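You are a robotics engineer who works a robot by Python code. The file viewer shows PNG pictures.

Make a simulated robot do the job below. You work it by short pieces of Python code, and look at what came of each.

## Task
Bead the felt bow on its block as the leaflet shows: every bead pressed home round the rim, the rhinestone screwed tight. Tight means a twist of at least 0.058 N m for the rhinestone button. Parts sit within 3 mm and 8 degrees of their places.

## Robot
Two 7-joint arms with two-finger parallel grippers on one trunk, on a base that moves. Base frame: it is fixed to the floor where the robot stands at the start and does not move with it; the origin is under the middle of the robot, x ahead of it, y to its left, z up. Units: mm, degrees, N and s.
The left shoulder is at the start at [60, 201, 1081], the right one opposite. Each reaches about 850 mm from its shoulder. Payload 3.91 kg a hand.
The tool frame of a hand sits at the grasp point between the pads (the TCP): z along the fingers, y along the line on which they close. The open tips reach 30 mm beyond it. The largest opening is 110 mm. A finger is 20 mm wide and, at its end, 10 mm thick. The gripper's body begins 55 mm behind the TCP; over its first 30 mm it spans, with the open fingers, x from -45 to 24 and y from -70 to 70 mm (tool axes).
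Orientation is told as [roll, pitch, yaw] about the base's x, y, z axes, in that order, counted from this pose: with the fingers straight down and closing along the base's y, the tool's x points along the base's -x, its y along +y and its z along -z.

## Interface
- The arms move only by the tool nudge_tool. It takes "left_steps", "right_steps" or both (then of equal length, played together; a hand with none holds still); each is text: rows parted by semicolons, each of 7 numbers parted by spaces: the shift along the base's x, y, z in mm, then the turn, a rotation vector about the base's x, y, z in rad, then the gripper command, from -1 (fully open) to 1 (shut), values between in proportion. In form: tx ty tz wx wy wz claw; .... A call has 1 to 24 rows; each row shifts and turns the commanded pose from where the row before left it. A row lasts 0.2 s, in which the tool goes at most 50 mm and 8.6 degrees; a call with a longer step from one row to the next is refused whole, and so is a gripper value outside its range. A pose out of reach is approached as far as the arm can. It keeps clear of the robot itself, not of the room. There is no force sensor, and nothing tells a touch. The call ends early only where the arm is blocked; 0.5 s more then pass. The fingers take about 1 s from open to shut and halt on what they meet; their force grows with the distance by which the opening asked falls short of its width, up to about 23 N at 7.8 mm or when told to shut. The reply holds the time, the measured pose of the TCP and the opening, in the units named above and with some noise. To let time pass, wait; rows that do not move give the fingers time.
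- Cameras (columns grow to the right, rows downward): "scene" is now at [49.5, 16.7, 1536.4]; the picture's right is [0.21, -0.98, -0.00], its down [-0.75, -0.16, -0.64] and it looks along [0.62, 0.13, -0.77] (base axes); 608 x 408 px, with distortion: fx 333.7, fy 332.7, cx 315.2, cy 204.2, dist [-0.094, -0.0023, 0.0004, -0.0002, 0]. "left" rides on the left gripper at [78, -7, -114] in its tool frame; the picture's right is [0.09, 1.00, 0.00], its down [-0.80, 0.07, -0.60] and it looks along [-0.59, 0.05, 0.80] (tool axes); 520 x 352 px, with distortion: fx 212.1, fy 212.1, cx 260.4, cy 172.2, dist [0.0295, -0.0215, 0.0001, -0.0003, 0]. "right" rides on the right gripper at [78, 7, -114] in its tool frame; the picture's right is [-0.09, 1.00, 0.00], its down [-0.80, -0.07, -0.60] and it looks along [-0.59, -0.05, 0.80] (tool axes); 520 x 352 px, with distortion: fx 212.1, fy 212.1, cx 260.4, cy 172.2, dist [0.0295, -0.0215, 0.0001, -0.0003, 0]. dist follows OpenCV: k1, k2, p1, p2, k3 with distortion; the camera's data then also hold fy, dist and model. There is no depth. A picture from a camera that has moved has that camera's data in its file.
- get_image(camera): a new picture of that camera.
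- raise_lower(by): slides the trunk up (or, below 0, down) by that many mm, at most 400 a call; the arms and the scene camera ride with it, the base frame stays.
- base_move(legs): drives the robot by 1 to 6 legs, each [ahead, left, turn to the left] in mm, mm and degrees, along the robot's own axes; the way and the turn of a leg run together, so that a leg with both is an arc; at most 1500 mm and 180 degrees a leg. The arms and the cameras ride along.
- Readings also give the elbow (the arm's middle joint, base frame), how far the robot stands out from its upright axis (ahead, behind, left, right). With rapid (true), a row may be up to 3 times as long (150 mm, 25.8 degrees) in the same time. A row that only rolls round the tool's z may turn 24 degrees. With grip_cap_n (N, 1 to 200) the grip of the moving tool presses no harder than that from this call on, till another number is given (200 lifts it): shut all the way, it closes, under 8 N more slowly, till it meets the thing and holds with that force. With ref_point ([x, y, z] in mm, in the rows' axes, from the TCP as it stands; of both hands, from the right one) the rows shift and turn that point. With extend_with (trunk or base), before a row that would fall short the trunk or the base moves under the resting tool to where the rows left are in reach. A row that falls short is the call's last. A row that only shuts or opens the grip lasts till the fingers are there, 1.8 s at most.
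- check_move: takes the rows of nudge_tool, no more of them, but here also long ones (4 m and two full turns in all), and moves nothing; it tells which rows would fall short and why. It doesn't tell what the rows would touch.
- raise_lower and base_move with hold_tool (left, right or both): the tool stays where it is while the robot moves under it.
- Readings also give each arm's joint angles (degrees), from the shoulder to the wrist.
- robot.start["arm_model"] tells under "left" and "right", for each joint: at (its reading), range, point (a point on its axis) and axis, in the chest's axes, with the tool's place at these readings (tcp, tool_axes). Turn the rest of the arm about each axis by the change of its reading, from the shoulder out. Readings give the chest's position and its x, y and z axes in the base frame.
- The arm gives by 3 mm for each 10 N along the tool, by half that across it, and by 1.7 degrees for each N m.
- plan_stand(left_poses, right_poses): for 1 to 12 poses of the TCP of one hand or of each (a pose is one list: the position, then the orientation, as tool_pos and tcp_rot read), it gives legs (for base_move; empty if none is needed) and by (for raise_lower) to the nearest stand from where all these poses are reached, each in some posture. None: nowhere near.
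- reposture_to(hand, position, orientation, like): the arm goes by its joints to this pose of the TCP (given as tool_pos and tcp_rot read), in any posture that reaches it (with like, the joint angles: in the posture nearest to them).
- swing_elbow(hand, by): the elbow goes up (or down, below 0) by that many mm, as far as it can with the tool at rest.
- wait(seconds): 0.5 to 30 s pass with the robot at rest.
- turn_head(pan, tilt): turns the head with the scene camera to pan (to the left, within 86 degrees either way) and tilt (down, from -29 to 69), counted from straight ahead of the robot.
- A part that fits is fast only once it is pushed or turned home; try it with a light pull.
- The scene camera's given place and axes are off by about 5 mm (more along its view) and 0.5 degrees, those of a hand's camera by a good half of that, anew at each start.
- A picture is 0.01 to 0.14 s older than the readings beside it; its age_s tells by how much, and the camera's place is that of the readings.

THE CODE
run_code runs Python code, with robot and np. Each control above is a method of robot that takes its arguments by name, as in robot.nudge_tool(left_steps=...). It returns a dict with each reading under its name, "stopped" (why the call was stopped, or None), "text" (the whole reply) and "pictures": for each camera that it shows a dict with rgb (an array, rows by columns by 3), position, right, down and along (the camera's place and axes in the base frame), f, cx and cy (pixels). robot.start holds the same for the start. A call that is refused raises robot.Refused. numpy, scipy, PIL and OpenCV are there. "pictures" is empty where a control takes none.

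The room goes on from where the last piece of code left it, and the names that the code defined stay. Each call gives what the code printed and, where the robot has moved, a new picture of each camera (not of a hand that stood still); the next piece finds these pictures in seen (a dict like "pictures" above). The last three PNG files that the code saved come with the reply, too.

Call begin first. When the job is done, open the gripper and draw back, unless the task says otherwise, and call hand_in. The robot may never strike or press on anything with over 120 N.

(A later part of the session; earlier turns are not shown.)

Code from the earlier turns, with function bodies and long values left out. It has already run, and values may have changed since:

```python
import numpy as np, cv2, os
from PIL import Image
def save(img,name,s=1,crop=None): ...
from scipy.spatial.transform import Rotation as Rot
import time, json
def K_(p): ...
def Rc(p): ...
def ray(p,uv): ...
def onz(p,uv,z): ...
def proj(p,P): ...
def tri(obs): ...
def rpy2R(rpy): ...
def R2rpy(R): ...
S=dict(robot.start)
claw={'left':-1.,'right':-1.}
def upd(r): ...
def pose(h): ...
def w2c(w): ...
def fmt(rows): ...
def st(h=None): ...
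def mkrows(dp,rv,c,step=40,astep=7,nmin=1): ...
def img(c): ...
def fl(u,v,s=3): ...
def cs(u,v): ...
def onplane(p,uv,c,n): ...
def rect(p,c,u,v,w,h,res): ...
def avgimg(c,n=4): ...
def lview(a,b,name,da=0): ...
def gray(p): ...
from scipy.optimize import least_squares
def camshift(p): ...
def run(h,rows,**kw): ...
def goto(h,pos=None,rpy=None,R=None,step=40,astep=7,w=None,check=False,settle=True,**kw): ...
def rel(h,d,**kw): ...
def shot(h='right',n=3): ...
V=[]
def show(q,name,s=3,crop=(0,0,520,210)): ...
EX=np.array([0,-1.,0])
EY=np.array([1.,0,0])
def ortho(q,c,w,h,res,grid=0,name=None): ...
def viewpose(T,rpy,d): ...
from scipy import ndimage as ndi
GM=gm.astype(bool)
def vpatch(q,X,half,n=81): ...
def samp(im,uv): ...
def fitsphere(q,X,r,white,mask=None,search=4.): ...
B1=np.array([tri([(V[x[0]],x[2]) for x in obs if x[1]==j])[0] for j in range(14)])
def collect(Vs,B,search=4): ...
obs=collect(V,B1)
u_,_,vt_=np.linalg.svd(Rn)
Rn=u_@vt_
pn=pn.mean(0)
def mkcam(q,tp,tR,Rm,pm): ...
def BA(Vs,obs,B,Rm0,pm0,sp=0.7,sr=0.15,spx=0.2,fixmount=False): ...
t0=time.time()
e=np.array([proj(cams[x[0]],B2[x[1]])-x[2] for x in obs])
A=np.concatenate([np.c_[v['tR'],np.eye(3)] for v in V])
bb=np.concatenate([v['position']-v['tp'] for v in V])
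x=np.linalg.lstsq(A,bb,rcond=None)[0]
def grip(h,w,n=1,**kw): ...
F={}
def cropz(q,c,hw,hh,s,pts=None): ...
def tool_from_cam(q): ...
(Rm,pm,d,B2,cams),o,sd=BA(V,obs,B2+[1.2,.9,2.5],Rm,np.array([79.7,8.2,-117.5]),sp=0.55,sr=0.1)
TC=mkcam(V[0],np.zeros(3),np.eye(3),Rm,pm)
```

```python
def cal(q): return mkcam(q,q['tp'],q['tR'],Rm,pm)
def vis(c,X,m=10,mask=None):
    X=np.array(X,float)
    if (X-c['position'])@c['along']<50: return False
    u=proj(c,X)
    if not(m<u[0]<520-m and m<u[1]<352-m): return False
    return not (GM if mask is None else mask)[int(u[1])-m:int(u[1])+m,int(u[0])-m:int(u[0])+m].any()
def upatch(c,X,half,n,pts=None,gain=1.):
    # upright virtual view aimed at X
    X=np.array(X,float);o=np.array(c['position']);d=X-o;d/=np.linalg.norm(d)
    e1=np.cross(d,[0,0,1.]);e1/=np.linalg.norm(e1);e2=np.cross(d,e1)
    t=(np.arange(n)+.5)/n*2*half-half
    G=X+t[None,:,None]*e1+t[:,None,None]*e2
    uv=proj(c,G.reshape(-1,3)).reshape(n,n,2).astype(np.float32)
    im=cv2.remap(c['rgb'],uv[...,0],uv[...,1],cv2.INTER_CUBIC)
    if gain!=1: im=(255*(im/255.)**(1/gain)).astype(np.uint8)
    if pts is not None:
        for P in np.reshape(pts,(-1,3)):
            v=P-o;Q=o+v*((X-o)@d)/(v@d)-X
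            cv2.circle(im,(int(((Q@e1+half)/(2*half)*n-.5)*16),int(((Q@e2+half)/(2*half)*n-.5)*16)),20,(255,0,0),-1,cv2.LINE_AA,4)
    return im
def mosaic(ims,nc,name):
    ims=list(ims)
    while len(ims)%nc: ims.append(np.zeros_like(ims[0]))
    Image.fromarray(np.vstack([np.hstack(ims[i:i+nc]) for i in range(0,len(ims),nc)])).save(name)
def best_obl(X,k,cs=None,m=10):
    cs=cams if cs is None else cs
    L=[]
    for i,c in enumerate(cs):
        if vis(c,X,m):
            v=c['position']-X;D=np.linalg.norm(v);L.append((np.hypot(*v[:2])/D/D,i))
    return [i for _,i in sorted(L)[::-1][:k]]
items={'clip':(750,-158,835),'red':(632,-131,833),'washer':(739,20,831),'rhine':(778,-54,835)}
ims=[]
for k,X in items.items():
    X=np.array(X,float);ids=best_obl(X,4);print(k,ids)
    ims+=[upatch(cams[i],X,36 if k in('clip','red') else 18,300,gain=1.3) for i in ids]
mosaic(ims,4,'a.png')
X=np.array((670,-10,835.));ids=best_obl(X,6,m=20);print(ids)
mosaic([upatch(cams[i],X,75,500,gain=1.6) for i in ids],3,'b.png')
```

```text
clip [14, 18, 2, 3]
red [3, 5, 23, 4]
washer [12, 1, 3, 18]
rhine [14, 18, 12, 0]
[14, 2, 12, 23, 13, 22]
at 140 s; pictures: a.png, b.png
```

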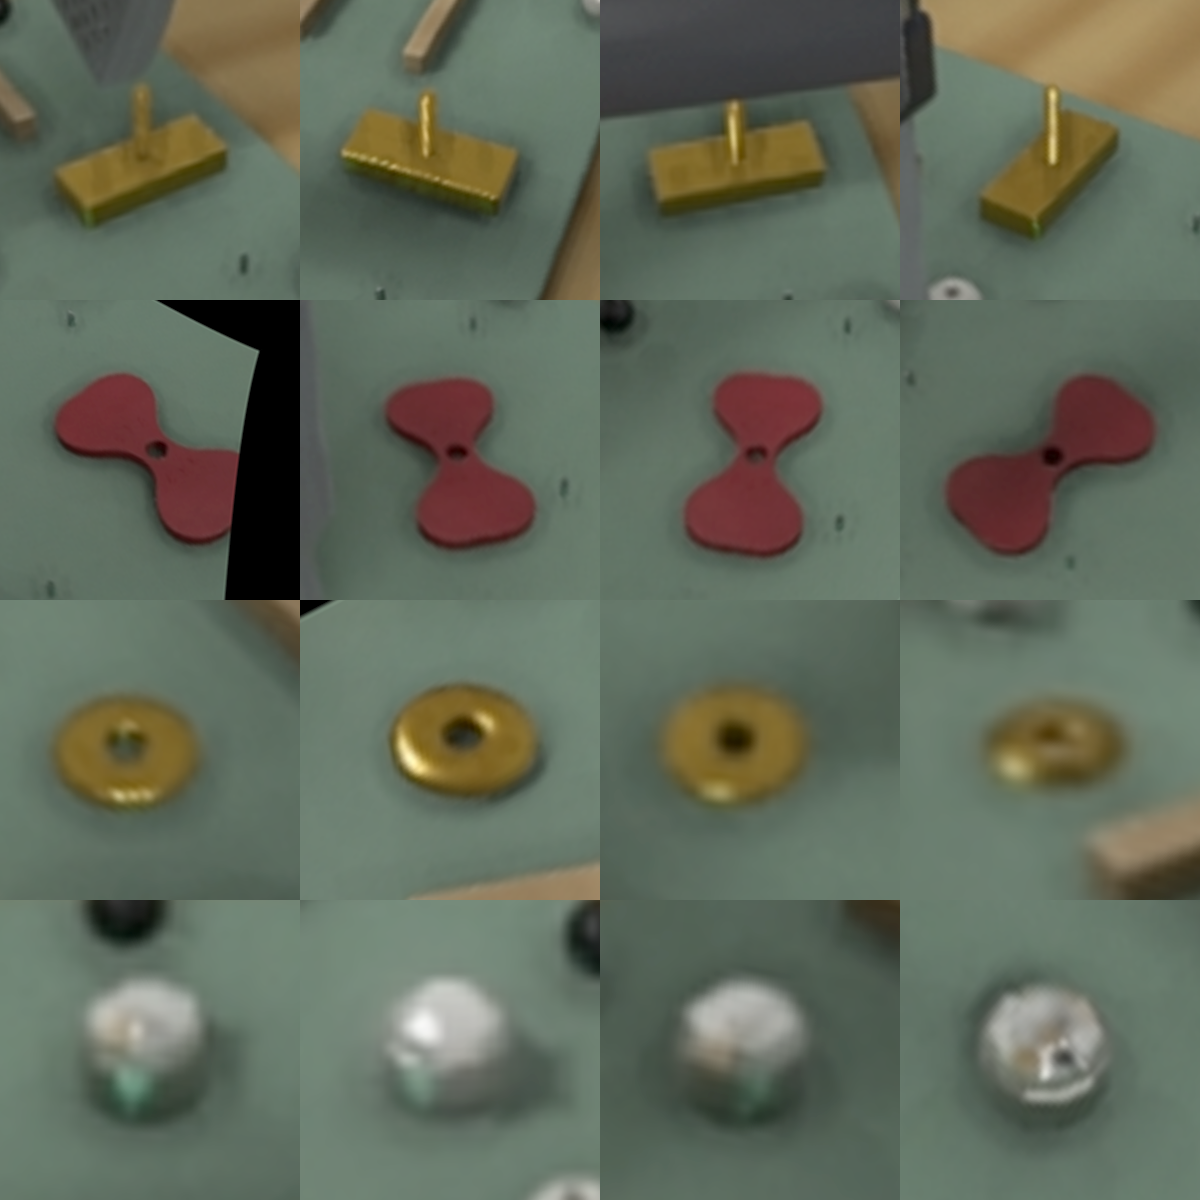

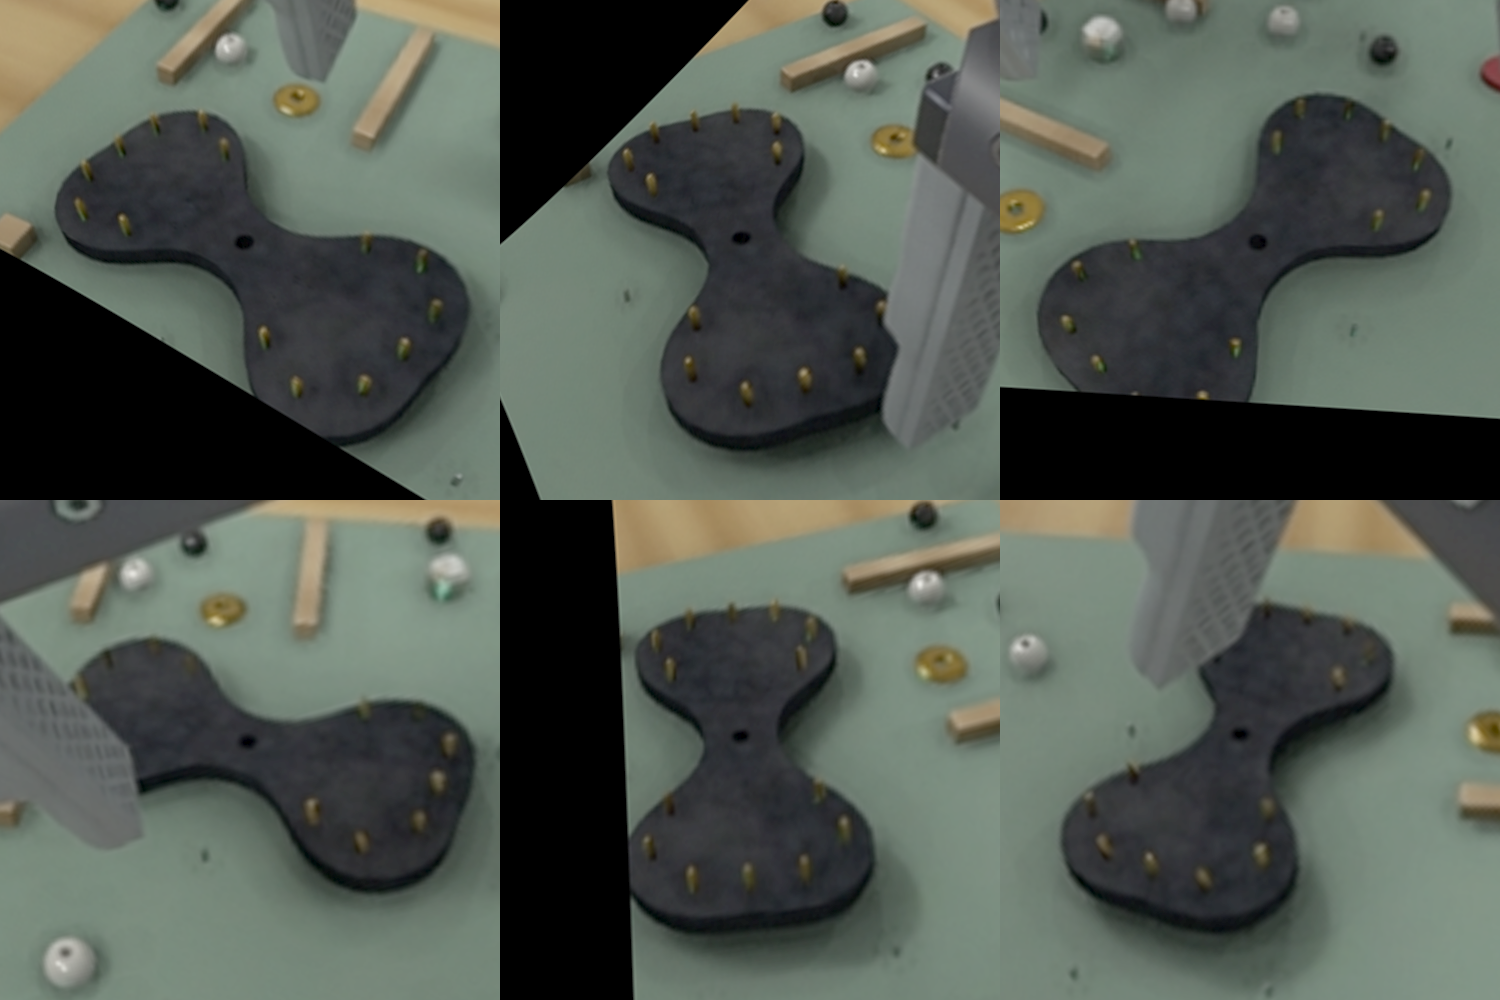

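```python
def orthoG(c,G,mask=None):
    uv=proj(c,G.reshape(-1,3)).reshape(G.shape[0],G.shape[1],2).astype(np.float32)
    im=cv2.remap(c['rgb'].astype(np.float32),uv[...,0],uv[...,1],cv2.INTER_CUBIC)
    ok=cv2.remap((~(GM if mask is None else mask)).astype(np.float32),uv[...,0],uv[...,1],cv2.INTER_LINEAR)>0.99
    ok&=((G-c['position'])@c['along']>50)
    return im,ok
def grid(c,w,h,res,u=EX,v=EY):
    xs=(np.arange(int(w*res))+.5)/res-w/2; ys=h/2-(np.arange(int(h*res))+.5)/res
    return np.array(c,float)+xs[None,:,None]*u+ys[:,None,None]*v
def sweep(cs,xy,half,zs,ch=None):
    out=[]
    use=[c for c in cs if all(orthoG(c,grid((*xy,z),2*half,2*half,2))[1].all() for z in (zs[0],zs[-1]))]
    for z in zs:
        L=[]
        for c in use:
            im,ok=orthoG(c,grid((*xy,z),2*half,2*half,2));g=im.mean(2) if ch is None else im@np.array(ch,np.float32)
            g=g-g.mean();L.append(g/np.linalg.norm(g))
        out.append(np.linalg.norm(np.mean(L,0)))
    return len(use),zs[int(np.argmax(out))],round(max(out),3)
def avgortho(cs,c,w,h,res,u=EX,v=EY,wt=True,mask=None):
    G=grid(c,w,h,res,u,v);A=0;W=1e-9
    for q in cs:
        im,ok=orthoG(q,G,mask);k=ok*(200/np.linalg.norm(G-q['position'],axis=2))**4;A=A+im*k[...,None];W=W+k
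    return np.clip(A/W[...,None],0,255).astype(np.uint8)
zs=np.arange(820,856,0.25)
for k,xy,hf,ch in[('black hole',(671,-9),6,None),('red hole',(632,-131),5,(1,-1,0)),('red all',(632,-131),22,(1,-1,0)),('washer',(738,19.5),11,(1,0,-1)),('clip',(746,-158),18,(1,0,-1)),('mat c1',(790,119),12,(1,-1,0)),('mat c2',(840,-173),8,(1,-1,0)),('mat c3',(590,-214),12,(1,-1,0)),('rail',(738,-9),8,(1,-1,0)),('rail2',(768,-98),7,(1,-1,0)),('cube',(634,51),10,(1,-1,0)),('peg',(710,-165),5,None)]:
    try: print(k,sweep(cams,xy,hf,zs,ch))
    except Exception as e: print(k,e)
im=avgortho(cams,(690,-50,829),360,340,4)
def addgrid(im,c,w,h,res,gr=20):
    im=im.copy()
    for x in np.arange(np.ceil((c[0]-h/2)/gr)*gr,c[0]+h/2,gr):
        v=int((h/2-(x-c[0]))*res);cv2.line(im,(0,v),(10,v),(255,255,0),1);cv2.putText(im,'%d'%x,(12,v+4),0,0.45,(255,255,0),1)
    for y in np.arange(np.ceil((c[1]-w/2)/gr)*gr,c[1]+w/2,gr):
        u=int((w/2-(y-c[1]))*res);cv2.line(im,(u,0),(u,10),(255,255,0),1);cv2.putText(im,'%d'%y,(u-12,24),0,0.45,(255,255,0),1)
    return im
Image.fromarray(addgrid(avgortho(cams,(690,-50,833),360,340,4),(690,-50),360,340,4)).save('a.png')
```

```text
black hole (18, np.float64(841.25), np.float32(0.989))
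red hole (13, np.float64(831.75), np.float32(0.983))
red all (8, np.float64(831.5), np.float32(0.998))
washer (15, np.float64(829.75), np.float32(0.981))
clip (9, np.float64(834.75), np.float32(0.967))
mat c1 (3, np.float64(827.75), np.float32(0.996))
mat c2 (5, np.float64(827.5), np.float32(0.996))
mat c3 (5, np.float64(827.25), np.float32(0.995))
rail (20, np.float64(834.25), np.float32(0.966))
rail2 (19, np.float64(834.75), np.float32(0.968))
cube (8, np.float64(835.25), np.float32(0.975))
peg (13, np.float64(829.75), np.float32(0.833))
at 140 s; pictures: a.png
```

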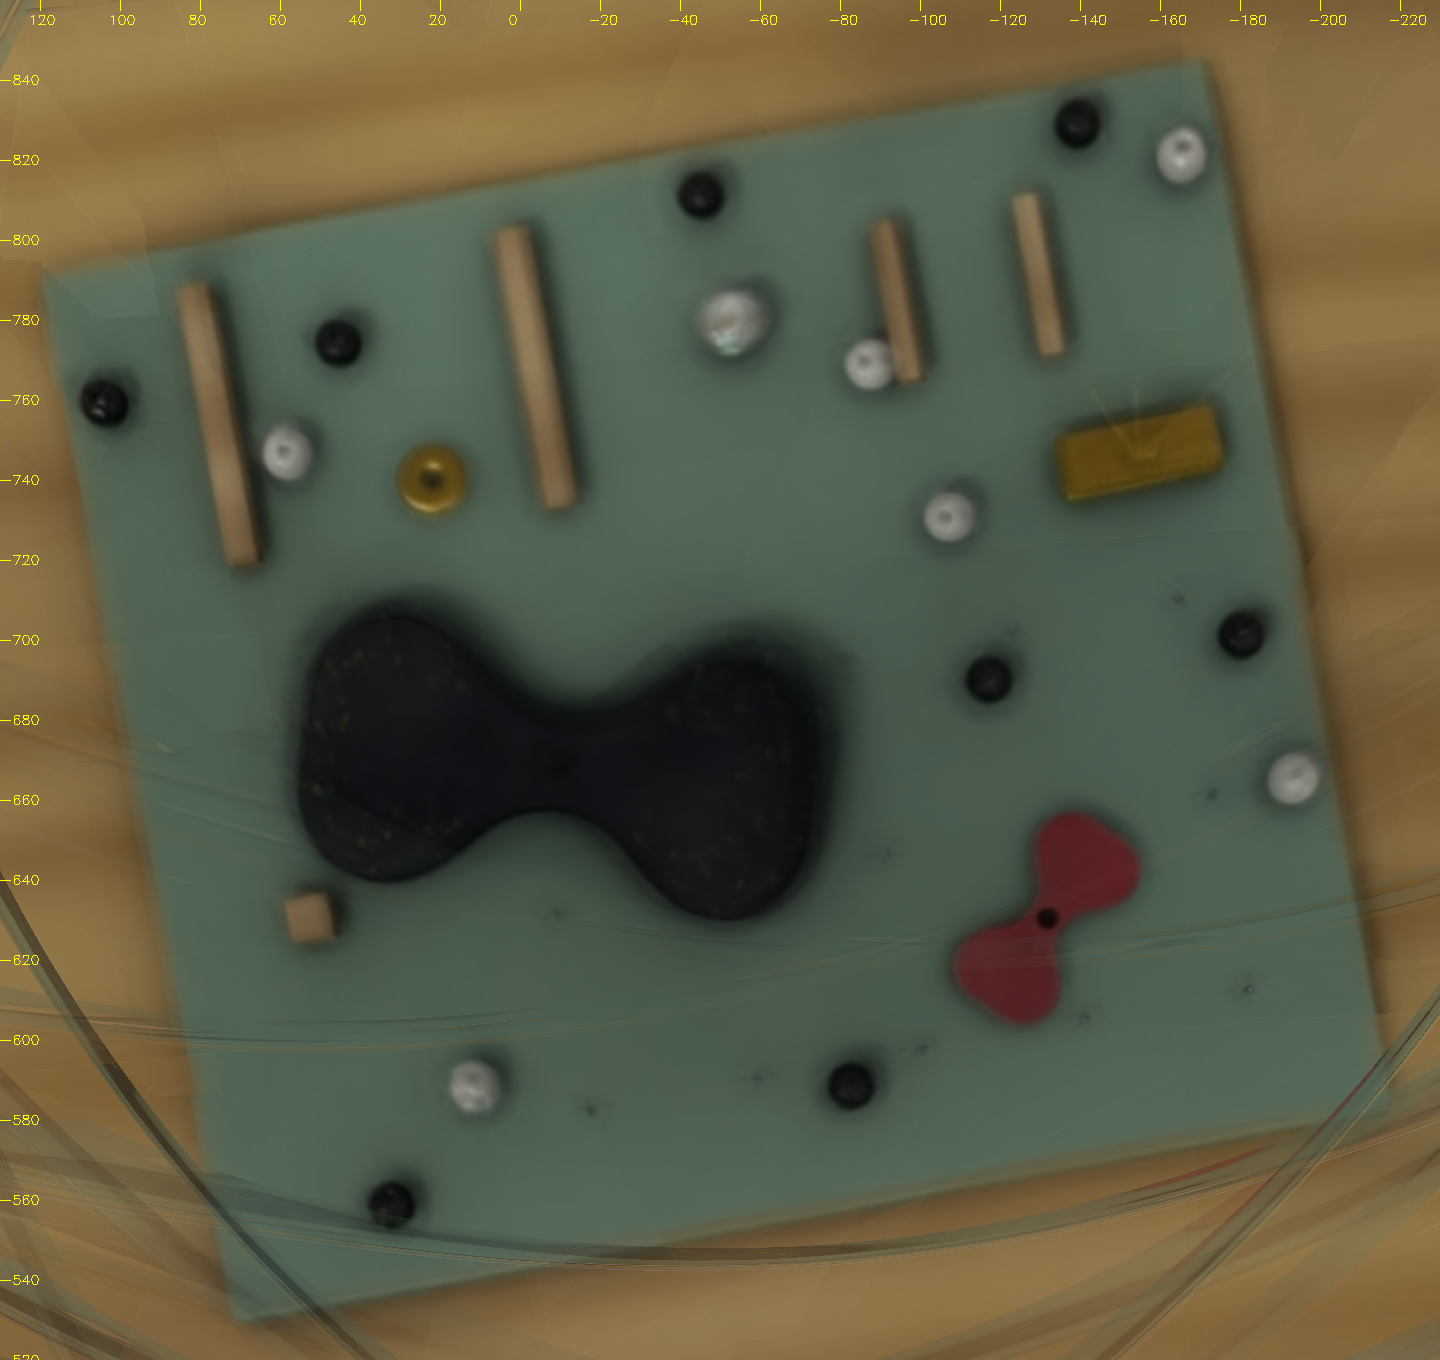

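```python
def orthoG(c,G,mask=None):
    uv=proj(c,G.reshape(-1,3)).reshape(G.shape[0],G.shape[1],2).astype(np.float32)
    im=cv2.remap(c['rgb'].astype(np.float32),uv[...,0],uv[...,1],cv2.INTER_CUBIC)
    ok=cv2.remap((~(GM if mask is None else mask)).astype(np.float32),uv[...,0],uv[...,1],cv2.INTER_LINEAR)>0.99
    dv=G-c['position'];ok&=(dv@c['along']>0.52*np.linalg.norm(dv,axis=-1))
    return im,ok
goto('left',[400,600,1080],rpy=[0,0,9]);st('left')
VB=[]
T=np.array([530,365,850.])
plan=[((0,0,9),240),((0,0,-30),240),((0,0,-70),240),((0,0,-110),240),((0,-20,-60),240),((0,-20,9),240),((0,0,50),240),((0,0,90),240),((0,0,130),240),((0,0,170),240),((0,-20,130),240),((0,-25,75),240),((0,15,75),250)]
for rpy,d_ in plan:
    pos=viewpose(T,rpy,d_)
    t=goto('right',pos,rpy=rpy,check=True)
    if 'every row' not in t: print('skip',rpy,pos,t[:250]);continue
    goto('right',pos,rpy=rpy);VB.append(shot());print(rpy,pos,S['right_tool_pos'],S['right_tcp_rot'],S['right_joint angles'],S['right_elbow'])
CB=[cal(q) for q in VB]
mosaic([upatch(c,T,100,375) for c in CB],4,'a.png')
```

```text
left t=142.6 [397.1, 600.7, 1079.7] [-0.1, 0.2, 9.1] w 109.8 q [-24.5, -2.6, -54.5, 103.0, -20.8, 69.5, -23.9] stop None
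(0, 0, 9) [519.34 356.22 958.52] [514.9, 356.5, 958.2] [-0.3, -0.5, 9.1] [-43.2, 60.6, 11.2, 75.4, -26.0, 63.1, 65.3] [434.9, 86.4, 1306.2]
(0, 0, -30) [516.19 364.89 958.52] [516.0, 364.9, 958.5] [-0.3, -0.3, -29.8] [-48.8, 61.4, 2.2, 72.9, -16.7, 62.7, 98.6] [416.4, 107.1, 1310.1]
(0, 0, -70) [519.35 373.79 958.52] [519.7, 372.8, 958.6] [-0.4, -0.5, -69.9] [-54.2, 63.1, -7.3, 70.1, -7.3, 63.1, 132.8] [392.1, 128.5, 1308.3]
(0, 0, -110) [527.49 378.58 958.52] [528.2, 378.6, 958.6] [-0.2, -0.4, -109.8] [-58.4, 65.3, -16.6, 67.6, 2.5, 64.0, 166.4] [373.3, 145.1, 1300.9]
(0, -20, -60) [499.79 403.33 947.91] [501.4, 403.9, 950.0] [-0.5, -20.5, -59.8] [-63.8, 77.0, -12.6, 51.8, -13.9, 82.1, 130.7] [352.2, 191.5, 1250.7]
(0, -20, 9) [483.38 350.53 947.91] [484.1, 350.0, 950.3] [-0.2, -20.2, 9.2] [-62.0, 55.5, -4.2, 92.6, -35.8, 44.2, 84.3] [345.7, 107.1, 1344.9]
(0, 0, 50) [527.71 351.38 958.52] [527.4, 352.8, 959.7] [0.1, -0.2, 50.0] [-38.3, 61.3, 17.1, 74.6, -31.2, 64.9, 25.9] [459.9, 74.3, 1295.6]
(0, 0, 90) [537.   353.09 958.52] [537.6, 353.1, 958.8] [-0.1, 0.0, 90.1] [-33.8, 63.5, 24.4, 72.8, -38.1, 68.1, -11.7] [477.2, 69.1, 1279.8]
(0, 0, 130) [543.02 360.38 958.52] [542.9, 360.3, 958.7] [0.0, -0.1, 130.2] [-29.9, 66.7, 32.4, 70.4, -45.3, 72.1, -49.0] [495.4, 65.8, 1258.2]
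(0, 0, 170) [542.94 369.83 958.52] [542.7, 369.4, 959.4] [0.1, -0.1, 170.0] [-28.4, 69.9, 38.0, 67.9, -50.4, 75.5, -87.0] [503.8, 67.3, 1243.9]
(0, -20, 130) [566.41 332.5  947.91] [565.2, 331.3, 948.2] [-0.1, -20.0, 130.1] [-12.9, 65.6, 40.1, 76.9, -37.5, 61.4, -60.7] [540.1, -14.1, 1234.6]
(0, -25, 75) [522.1  308.46 943.32] [522.9, 307.3, 944.6] [0.0, -25.3, 75.0] [-30.3, 47.0, 13.8, 105.7, -38.2, 22.5, 5.7] [449.9, -8.7, 1339.0]
(0, 15, 75) [540.74 378.03 967.83] [539.1, 379.4, 967.8] [0.0, 14.7, 75.0] [-44.5, 75.2, 14.3, 47.0, -28.7, 91.1, -5.2] [446.0, 140.8, 1237.1]
at 172 s; pictures: scene, right, left, a.png
```

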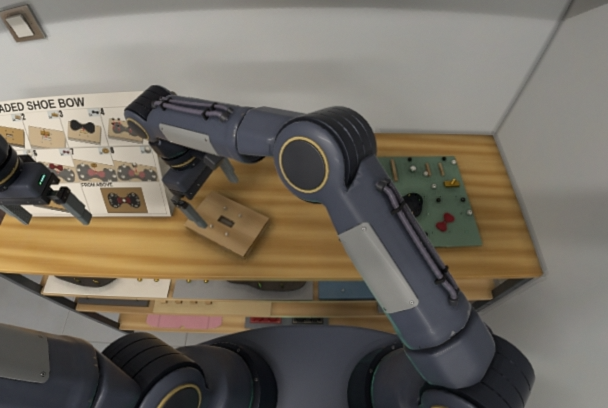

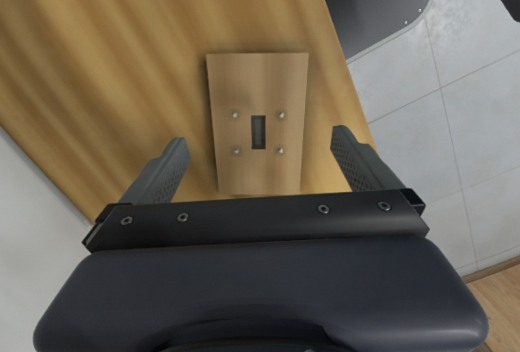

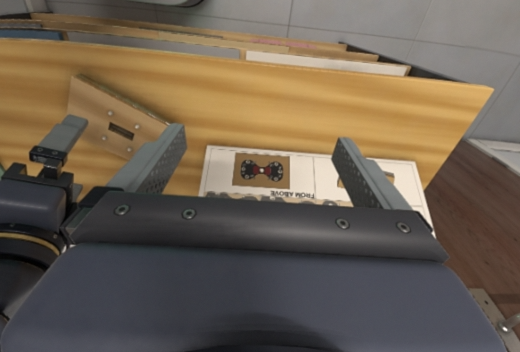

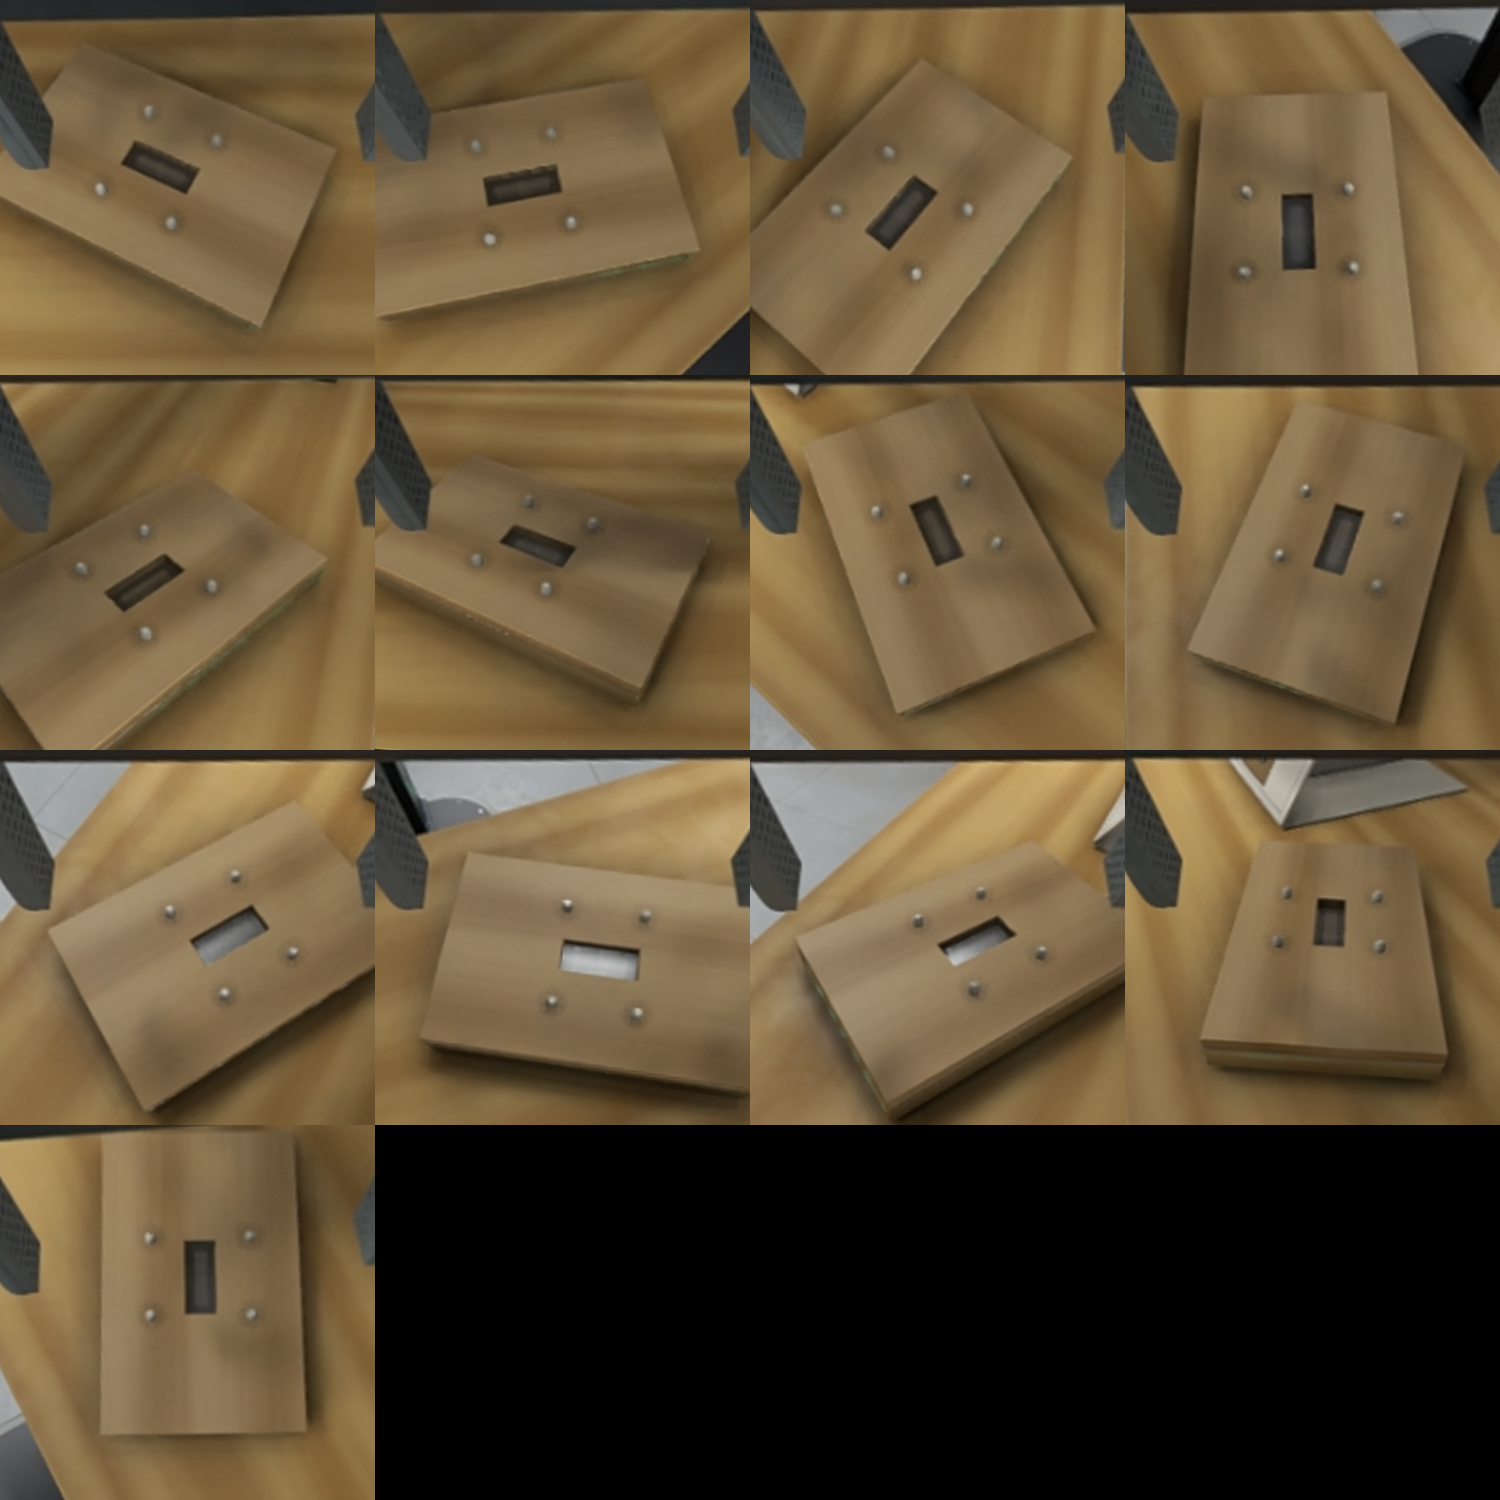

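```python
c0=onz(CB[-1],(258.5,132),848);print(c0)
print(sweep(CB,c0[:2],24,np.arange(835,860,0.25),(1,0,-1)))
zb=sweep(CB,c0[:2],24,np.arange(835,860,0.25),(1,0,-1))[1]
Image.fromarray(addgrid(avgortho(CB,(535,375,zb),240,220,5),(535,375),240,220,5)).save('a.png')
```

```text
[542.46 380.92 848.  ]
(13, np.float64(843.25), np.float32(0.98))
at 172 s; pictures: a.png
```

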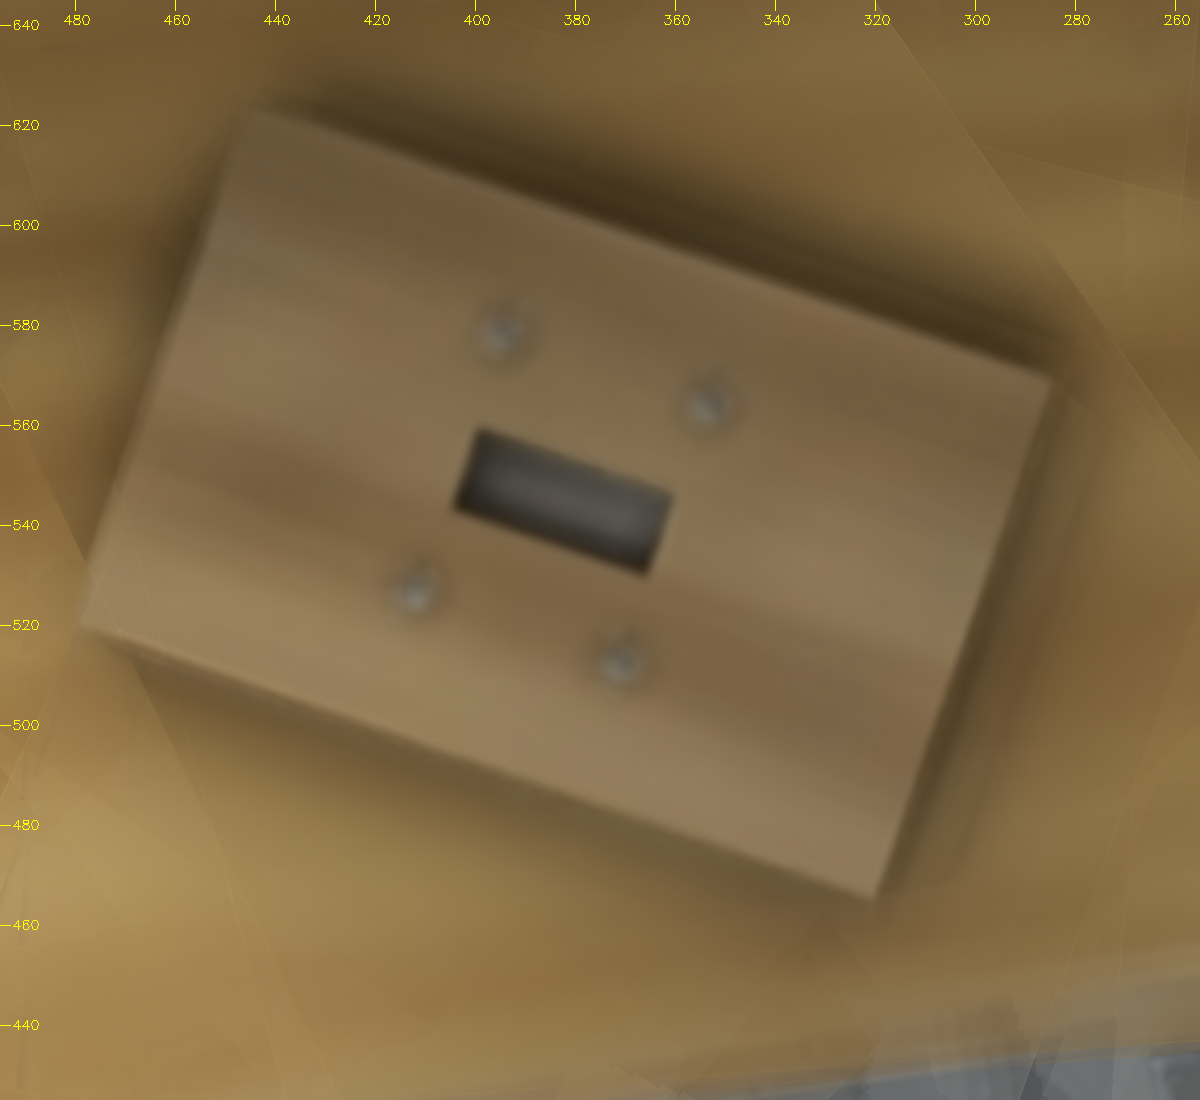

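```python
def Rz(a): return Rot.from_euler('z',a,degrees=True).as_matrix()
def edgeobs(c,P,N,ch,rng=2.5,mask=None,minc=4,smooth=0.35,rel=0.0,Tn=None):
    # P points, N outward normals; ch: weights so that ch.rgb RISES outward.  returns idx, uv, image normal, strength
    mask=GM if mask is None else mask
    im=c['rgb'].astype(np.float32)@np.array(ch,np.float32) if not callable(ch) else ch(c['rgb'].astype(np.float32))
    dv=P-c['position'];front=dv@c['along']>0.55*np.linalg.norm(dv,axis=1)
    u0=proj(c,P)
    if Tn is None: Tn=np.cross([0,0,1.],N)
    t=proj(c,P+0.5*Tn)-u0;t/=np.linalg.norm(t,axis=1)[:,None]+1e-12
    n=np.c_[t[:,1],-t[:,0]];dn=proj(c,P+0.5*N)-u0;n*=np.sign((n*dn).sum(1))[:,None]
    s=np.arange(-rng,rng+1e-6,0.1)
    U=u0[:,None,:]+s[None,:,None]*n[:,None,:]
    H,W=im.shape
    ok=front&(U[...,0].min(1)>2)&(U[...,0].max(1)<W-3)&(U[...,1].min(1)>2)&(U[...,1].max(1)<H-3)
    Ui=np.clip(U.round().astype(int),0,[W-1,H-1]);ok&=~mask[Ui[...,1],Ui[...,0]].any(1)
    idx=np.where(ok)[0]
    if len(idx)==0: return idx,np.zeros((0,2)),np.zeros((0,2)),np.zeros(0)
    co=ndi.spline_filter(im,3)
    pr=np.mean([ndi.map_coordinates(co,[U[idx,:,1]+k*t[idx,1:2],U[idx,:,0]+k*t[idx,0:1]],order=3,prefilter=False,mode='nearest') for k in(-0.7,0,0.7)],0)
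    g=ndi.gaussian_filter1d(pr,smooth/0.1,axis=1,order=1,mode='nearest')*10
    m=g.argmax(1);st_=g.max(1);good=(m>3)&(m<len(s)-4)&(st_>minc)
    idx=idx[good];m=m[good]
    return idx,U[idx,m],n[idx],st_[good]
def rectpts(a,b,step=1.5,skip=1.5):
    P=[];N=[]
    for sg in(1,-1):
        for x in np.arange(-a+skip,a-skip+1e-6,step): P.append((x,sg*b,0));N.append((0,sg,0))
        for y in np.arange(-b+skip,b-skip+1e-6,step): P.append((sg*a,y,0));N.append((sg,0,0))
    return np.array(P,float),np.array(N,float)
def rob(e,k=1.): return np.sign(e)*k*np.sqrt(np.log1p((e/k)**2))
# block frame: x short axis, y long axis
BL=np.array([544.7,382.5,844.,-18.7])
Pp,Np=rectpts(8.5,20.5,1.5);Po,No=rectpts(55,85,3,3)
def dcam(q,d): return mkcam(q,q['tp']+d[:3],Rot.from_rotvec(np.radians(d[3:6])).as_matrix()@q['tR'],Rm,pm)
x=np.r_[BL,0,0,0,0,np.zeros(6*len(VB))]
def bmodel(x):
    R=Rz(x[3]);a=Pp+Np*np.where(np.abs(Np[:,:1])>0,x[4],x[5]);b=Po+No*np.where(np.abs(No[:,:1])>0,x[6],x[7])
    return a@R.T+x[:3],Np@R.T,b@R.T+x[:3],No@R.T
for it,rng in enumerate((4,2.5,1.8)):
    a,na,b,nb=bmodel(x);O=[]
    for i,q in enumerate(VB):
        c=dcam(q,x[8+6*i:14+6*i]);O.append((edgeobs(c,a,na,(1,0,-0.7),rng,minc=5),edgeobs(c,b,nb,(0.3,0,-1),rng,minc=2)))
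    def res(x):
        a,na,b,nb=bmodel(x);r=[]
        for i,q in enumerate(VB):
            d=x[8+6*i:14+6*i];c=dcam(q,d)
            for P,(idx,uv,n,s_),sg in((a,O[i][0],0.3),(b,O[i][1],0.4)):
                if len(idx): r.append(rob(((proj(c,P[idx])-uv)*n).sum(1)/sg))
            r.append(d/[.55,.55,.55,.08,.08,.08])
        return np.concatenate(r)
    o=least_squares(res,x,method='lm',max_nfev=1500);x=o.x;print(x[:8],[(len(a[0]),len(b[0])) for a,b in O][:5],np.sqrt(np.mean(o.fun**2)))
print(x[8:].reshape(-1,6))
CB=[dcam(q,x[8+6*i:14+6*i]) for i,q in enumerate(VB)];xB=x.copy();BL=x[:4].copy()
R=Rz(BL[3])
Image.fromarray(avgortho(CB,BL[:3],190,130,7,-R[:,1],R[:,0])).save('a.png')
```

```text
[544.59 382.44 843.84 -18.98   0.1    0.13  -0.09  -0.3 ] [(72, 165), (72, 165), (72, 163), (72, 138), (72, 172)] 0.5810583210395912
[544.58 382.44 843.83 -18.98   0.1    0.12  -0.1   -0.3 ] [(72, 165), (72, 164), (72, 164), (72, 138), (72, 172)] 0.5559852384554633
[544.56 382.44 843.85 -18.97   0.09   0.12  -0.1   -0.3 ] [(72, 165), (72, 164), (72, 164), (72, 138), (72, 172)] 0.5329522321131787
[[ 1.08  0.28  0.45 -0.    0.03 -0.06]
 [-0.27  0.64  0.68  0.02  0.07 -0.04]
 [ 0.3   0.49  0.31 -0.03 -0.01  0.09]
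 [-0.36 -0.49 -0.22 -0.01  0.07  0.06]
 [-0.45 -1.52 -1.83 -0.03  0.01  0.  ]
 [-0.83  0.45 -0.9   0.11  0.1  -0.08]
 [ 0.33  0.01  0.12  0.02  0.03 -0.04]
 [-0.51  0.36  0.23  0.02  0.06 -0.03]
 [-0.72 -0.46 -0.1  -0.03  0.06 -0.05]
 [ 0.63 -0.48 -0.67  0.04  0.03  0.04]
 [ 0.61  0.14  0.55 -0.    0.09 -0.03]
 [-0.57  0.17  0.37 -0.06  0.03  0.05]
 [ 0.75  0.41  1.01  0.04  0.03  0.07]]
at 172 s; pictures: a.png
```

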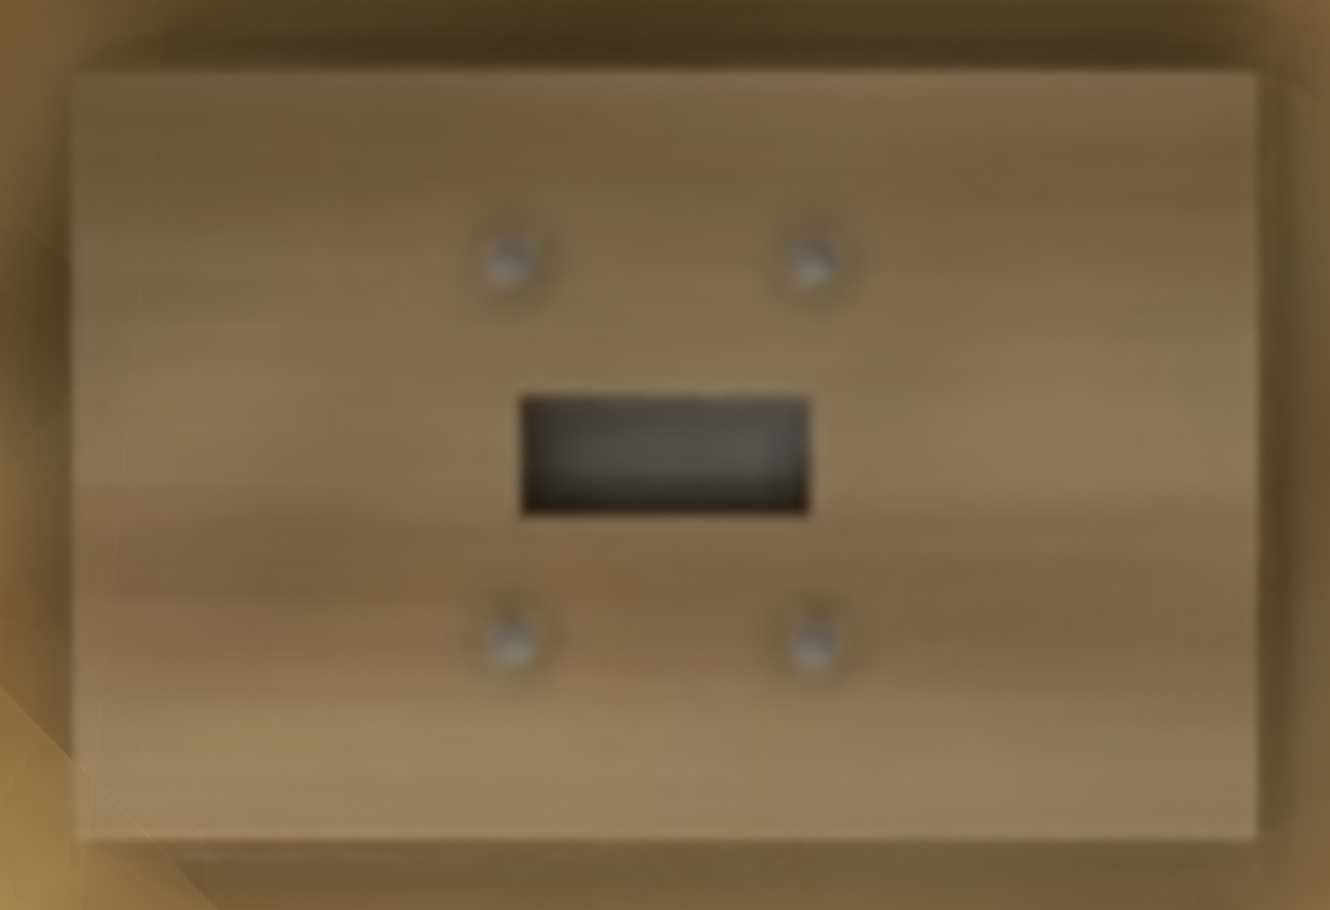

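```python
def locate(q,models,rngs=(3.5,2,1.5),d0=None,sp=0.8,sr=0.08,mask=None):
    # models: list of (P,N,ch,sigma,minc) or callables(c)->such
    d=np.zeros(6) if d0 is None else d0.copy()
    for rng in rngs:
        c=dcam(q,d);O=[]
        for m in models:
            P,N,ch,sg,minc=m(c) if callable(m) else m
            idx,uv,n,s_=edgeobs(c,P,N,ch,rng,minc=minc,mask=mask)
            if len(idx): O.append((P[idx],uv,n,sg))
        def res(d):
            c=dcam(q,d)
            return np.concatenate([rob(((proj(c,P)-uv)*n).sum(1)/sg) for P,uv,n,sg in O]+[d/[sp,sp,sp,sr,sr,sr]])
        o=least_squares(res,d,method='lm');d=o.x
    c=dcam(q,d);c['T']=q['tp']+d[:3];c['TR']=Rot.from_rotvec(np.radians(d[3:6])).as_matrix()@q['tR'];c['d']=d
    c['n']=[len(x[0]) for x in O];c['res']=[round(float(np.median(np.abs(((proj(c,P)-uv)*n).sum(1)))),2) for P,uv,n,sg in O]
    return c
a_,na_,b_,nb_=bmodel(xB)
M_pocket=(a_,na_,(1,0,-0.7),0.4,5);M_outer=(b_,nb_,(0.3,0,-1),0.6,2)
goto('right',[530,350,950],rpy=[0,0,0]);goto('right',[BL[0],BL[1],900],rpy=[0,0,-19])
def meas(n=2):
    c=locate(shot(n=n),[M_pocket,M_outer]);return c
def rep(tag):
    c=meas();print(tag,'true-cmd',c['T']-c['cp'],'read-cmd',c['tp']-c['cp'],'rot',np.degrees(Rot.from_matrix(c['TR']@c['cR'].T).as_rotvec()),c['n'],c['res'],'t',S['time']);return c
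rep('0');rep('0')
for i in range(3):
    rel('right',[0,0,4]);rep('up4');rel('right',[0,0,-4]);rep('dn4')
for i in range(3):
    rel('right',[0,0,4],step=0.4);rep('up4 slow');rel('right',[0,0,-4],step=0.4);rep('dn4 slow')
```

```text
0 true-cmd [ 1.28  0.52 -2.47] read-cmd [ 2.34 -0.14 -3.1 ] rot [-0.3  -0.17  0.01] [72, 150] [0.1, 0.1] t 176.9
0 true-cmd [ 1.29  0.53 -2.48] read-cmd [ 2.34 -0.14 -3.1 ] rot [-0.3  -0.17  0.02] [72, 150] [0.1, 0.1] t 176.9
up4 true-cmd [ 1.27  0.41 -1.69] read-cmd [ 2.04 -0.04 -1.7 ] rot [-0.31 -0.17  0.01] [72, 152] [0.2, 0.1] t 178.0
dn4 true-cmd [ 0.93  1.27 -1.05] read-cmd [ 1.04  0.26 -1.1 ] rot [-0.31 -0.17  0.02] [72, 150] [0.15, 0.1] t 179.1
up4 true-cmd [ 0.82  1.01 -0.48] read-cmd [ 0.14  1.16 -0.3 ] rot [-0.31 -0.17  0.01] [72, 150] [0.2, 0.1] t 180.2
dn4 true-cmd [0.77 0.97 0.64] read-cmd [1.14 1.86 2.  ] rot [-0.33 -0.16  0.01] [72, 150] [0.2, 0.1] t 181.2
up4 true-cmd [0.67 0.86 0.82] read-cmd [ 1.54  0.36 -0.2 ] rot [-0.29 -0.17  0.01] [72, 150] [0.2, 0.11] t 182.2
dn4 true-cmd [0.69 0.01 1.22] read-cmd [ 0.54 -0.64  1.4 ] rot [-0.32 -0.17  0.01] [72, 151] [0.2, 0.1] t 183.3
up4 slow true-cmd [0.02 0.71 1.51] read-cmd [0.74 0.16 0.8 ] rot [-0.31 -0.16  0.  ] [72, 150] [0.2, 0.1] t 186.0
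dn4 slow true-cmd [ 0.47  0.52 -0.46] read-cmd [ 1.04  0.06 -1.2 ] rot [-0.31 -0.18  0.02] [72, 150] [0.1, 0.1] t 188.8
up4 slow true-cmd [-0.34  0.88 -0.02] read-cmd [1.04 0.16 1.2 ] rot [-0.3  -0.16  0.  ] [72, 150] [0.19, 0.11] t 191.8
dn4 slow true-cmd [-0.29  1.19  0.27] read-cmd [1.14 1.56 1.  ] rot [-0.33 -0.15  0.01] [72, 150] [0.1, 0.1] t 194.5
up4 slow true-cmd [0.21 0.05 0.6 ] read-cmd [-0.06 -0.04  1.3 ] rot [-0.3  -0.18  0.  ] [72, 150] [0.2, 0.1] t 197.3
dn4 slow true-cmd [-1.19  0.78  1.07] read-cmd [-0.26  0.06  0.9 ] rot [-0.33 -0.16  0.01] [72, 150] [0.1, 0.1] t 199.9
at 200 s; pictures: scene, right
```

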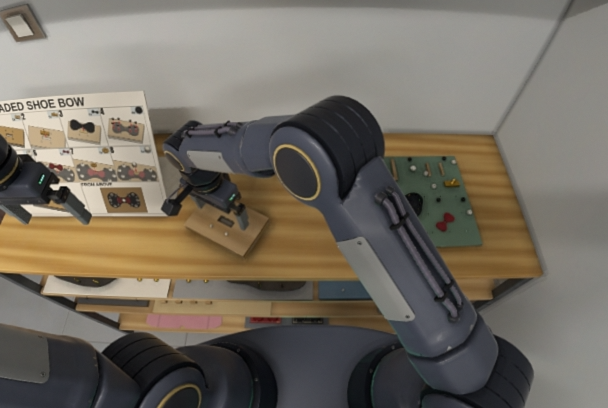

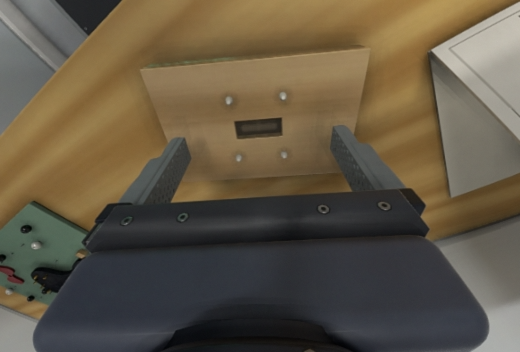

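```python
def prism(c,P,N,ztop,zbot):
    P=P.copy();f=((c['position']-P)[:,:2]*N[:,:2]).sum(1)>0;P[:,2]=np.where(f,zbot,ztop);return P,f
def fitmodel(cs,fun,x0,ch,rngs=(3,2,1.5),minc=4,sg=0.3,prior=None,mask=None):
    # fun(x,c)->P,N
    x=np.array(x0,float)
    for rng in rngs:
        O=[edgeobs(c,*fun(x,c),ch,rng,minc=minc,mask=mask) for c in cs]
        def res(x):
            r=[rob(((proj(c,fun(x,c)[0][o[0]])-o[1])*o[2]).sum(1)/sg) for c,o in zip(cs,O) if len(o[0])]
            if prior is not None: r.append((x-x0)/prior)
            return np.concatenate(r)
        o=least_squares(res,x,method='lm');x=o.x
    return x,sum(len(k[0]) for k in O),float(np.median(np.abs(o.fun))*sg)
Pc,Nc=rectpts(8,20,1.2,1.5)
def clipfun(x,c):
    R=Rz(x[2]);P=(Pc+Nc*np.where(np.abs(Nc[:,:1])>0,x[3],x[4]))@R.T+[x[0],x[1],0];N=Nc@R.T
    P[:,2]=830;return prism(c,P,N,x[5],x[6])[0],N
xc,n,e=fitmodel(cams,clipfun,[746.7,-155,11.2,0,0,834.5,828.3],(-1,0,1));print(xc,n,e)
X=np.array([xc[0],xc[1],842]);ids=best_obl(X,6)
mosaic([upatch(cams[i],X,28,450,gain=1.3,pts=np.r_[clipfun(xc,cams[i])[0][::3],[[xc[0],xc[1],z] for z in(835,840,845,850,855,860)]]) for i in ids],3,'a.png')
```

```text
[ 746.26 -154.64   11.65   -0.05   -0.13  835.63  835.56] 1532 0.10917982808855882
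at 200 s; pictures: a.png
```

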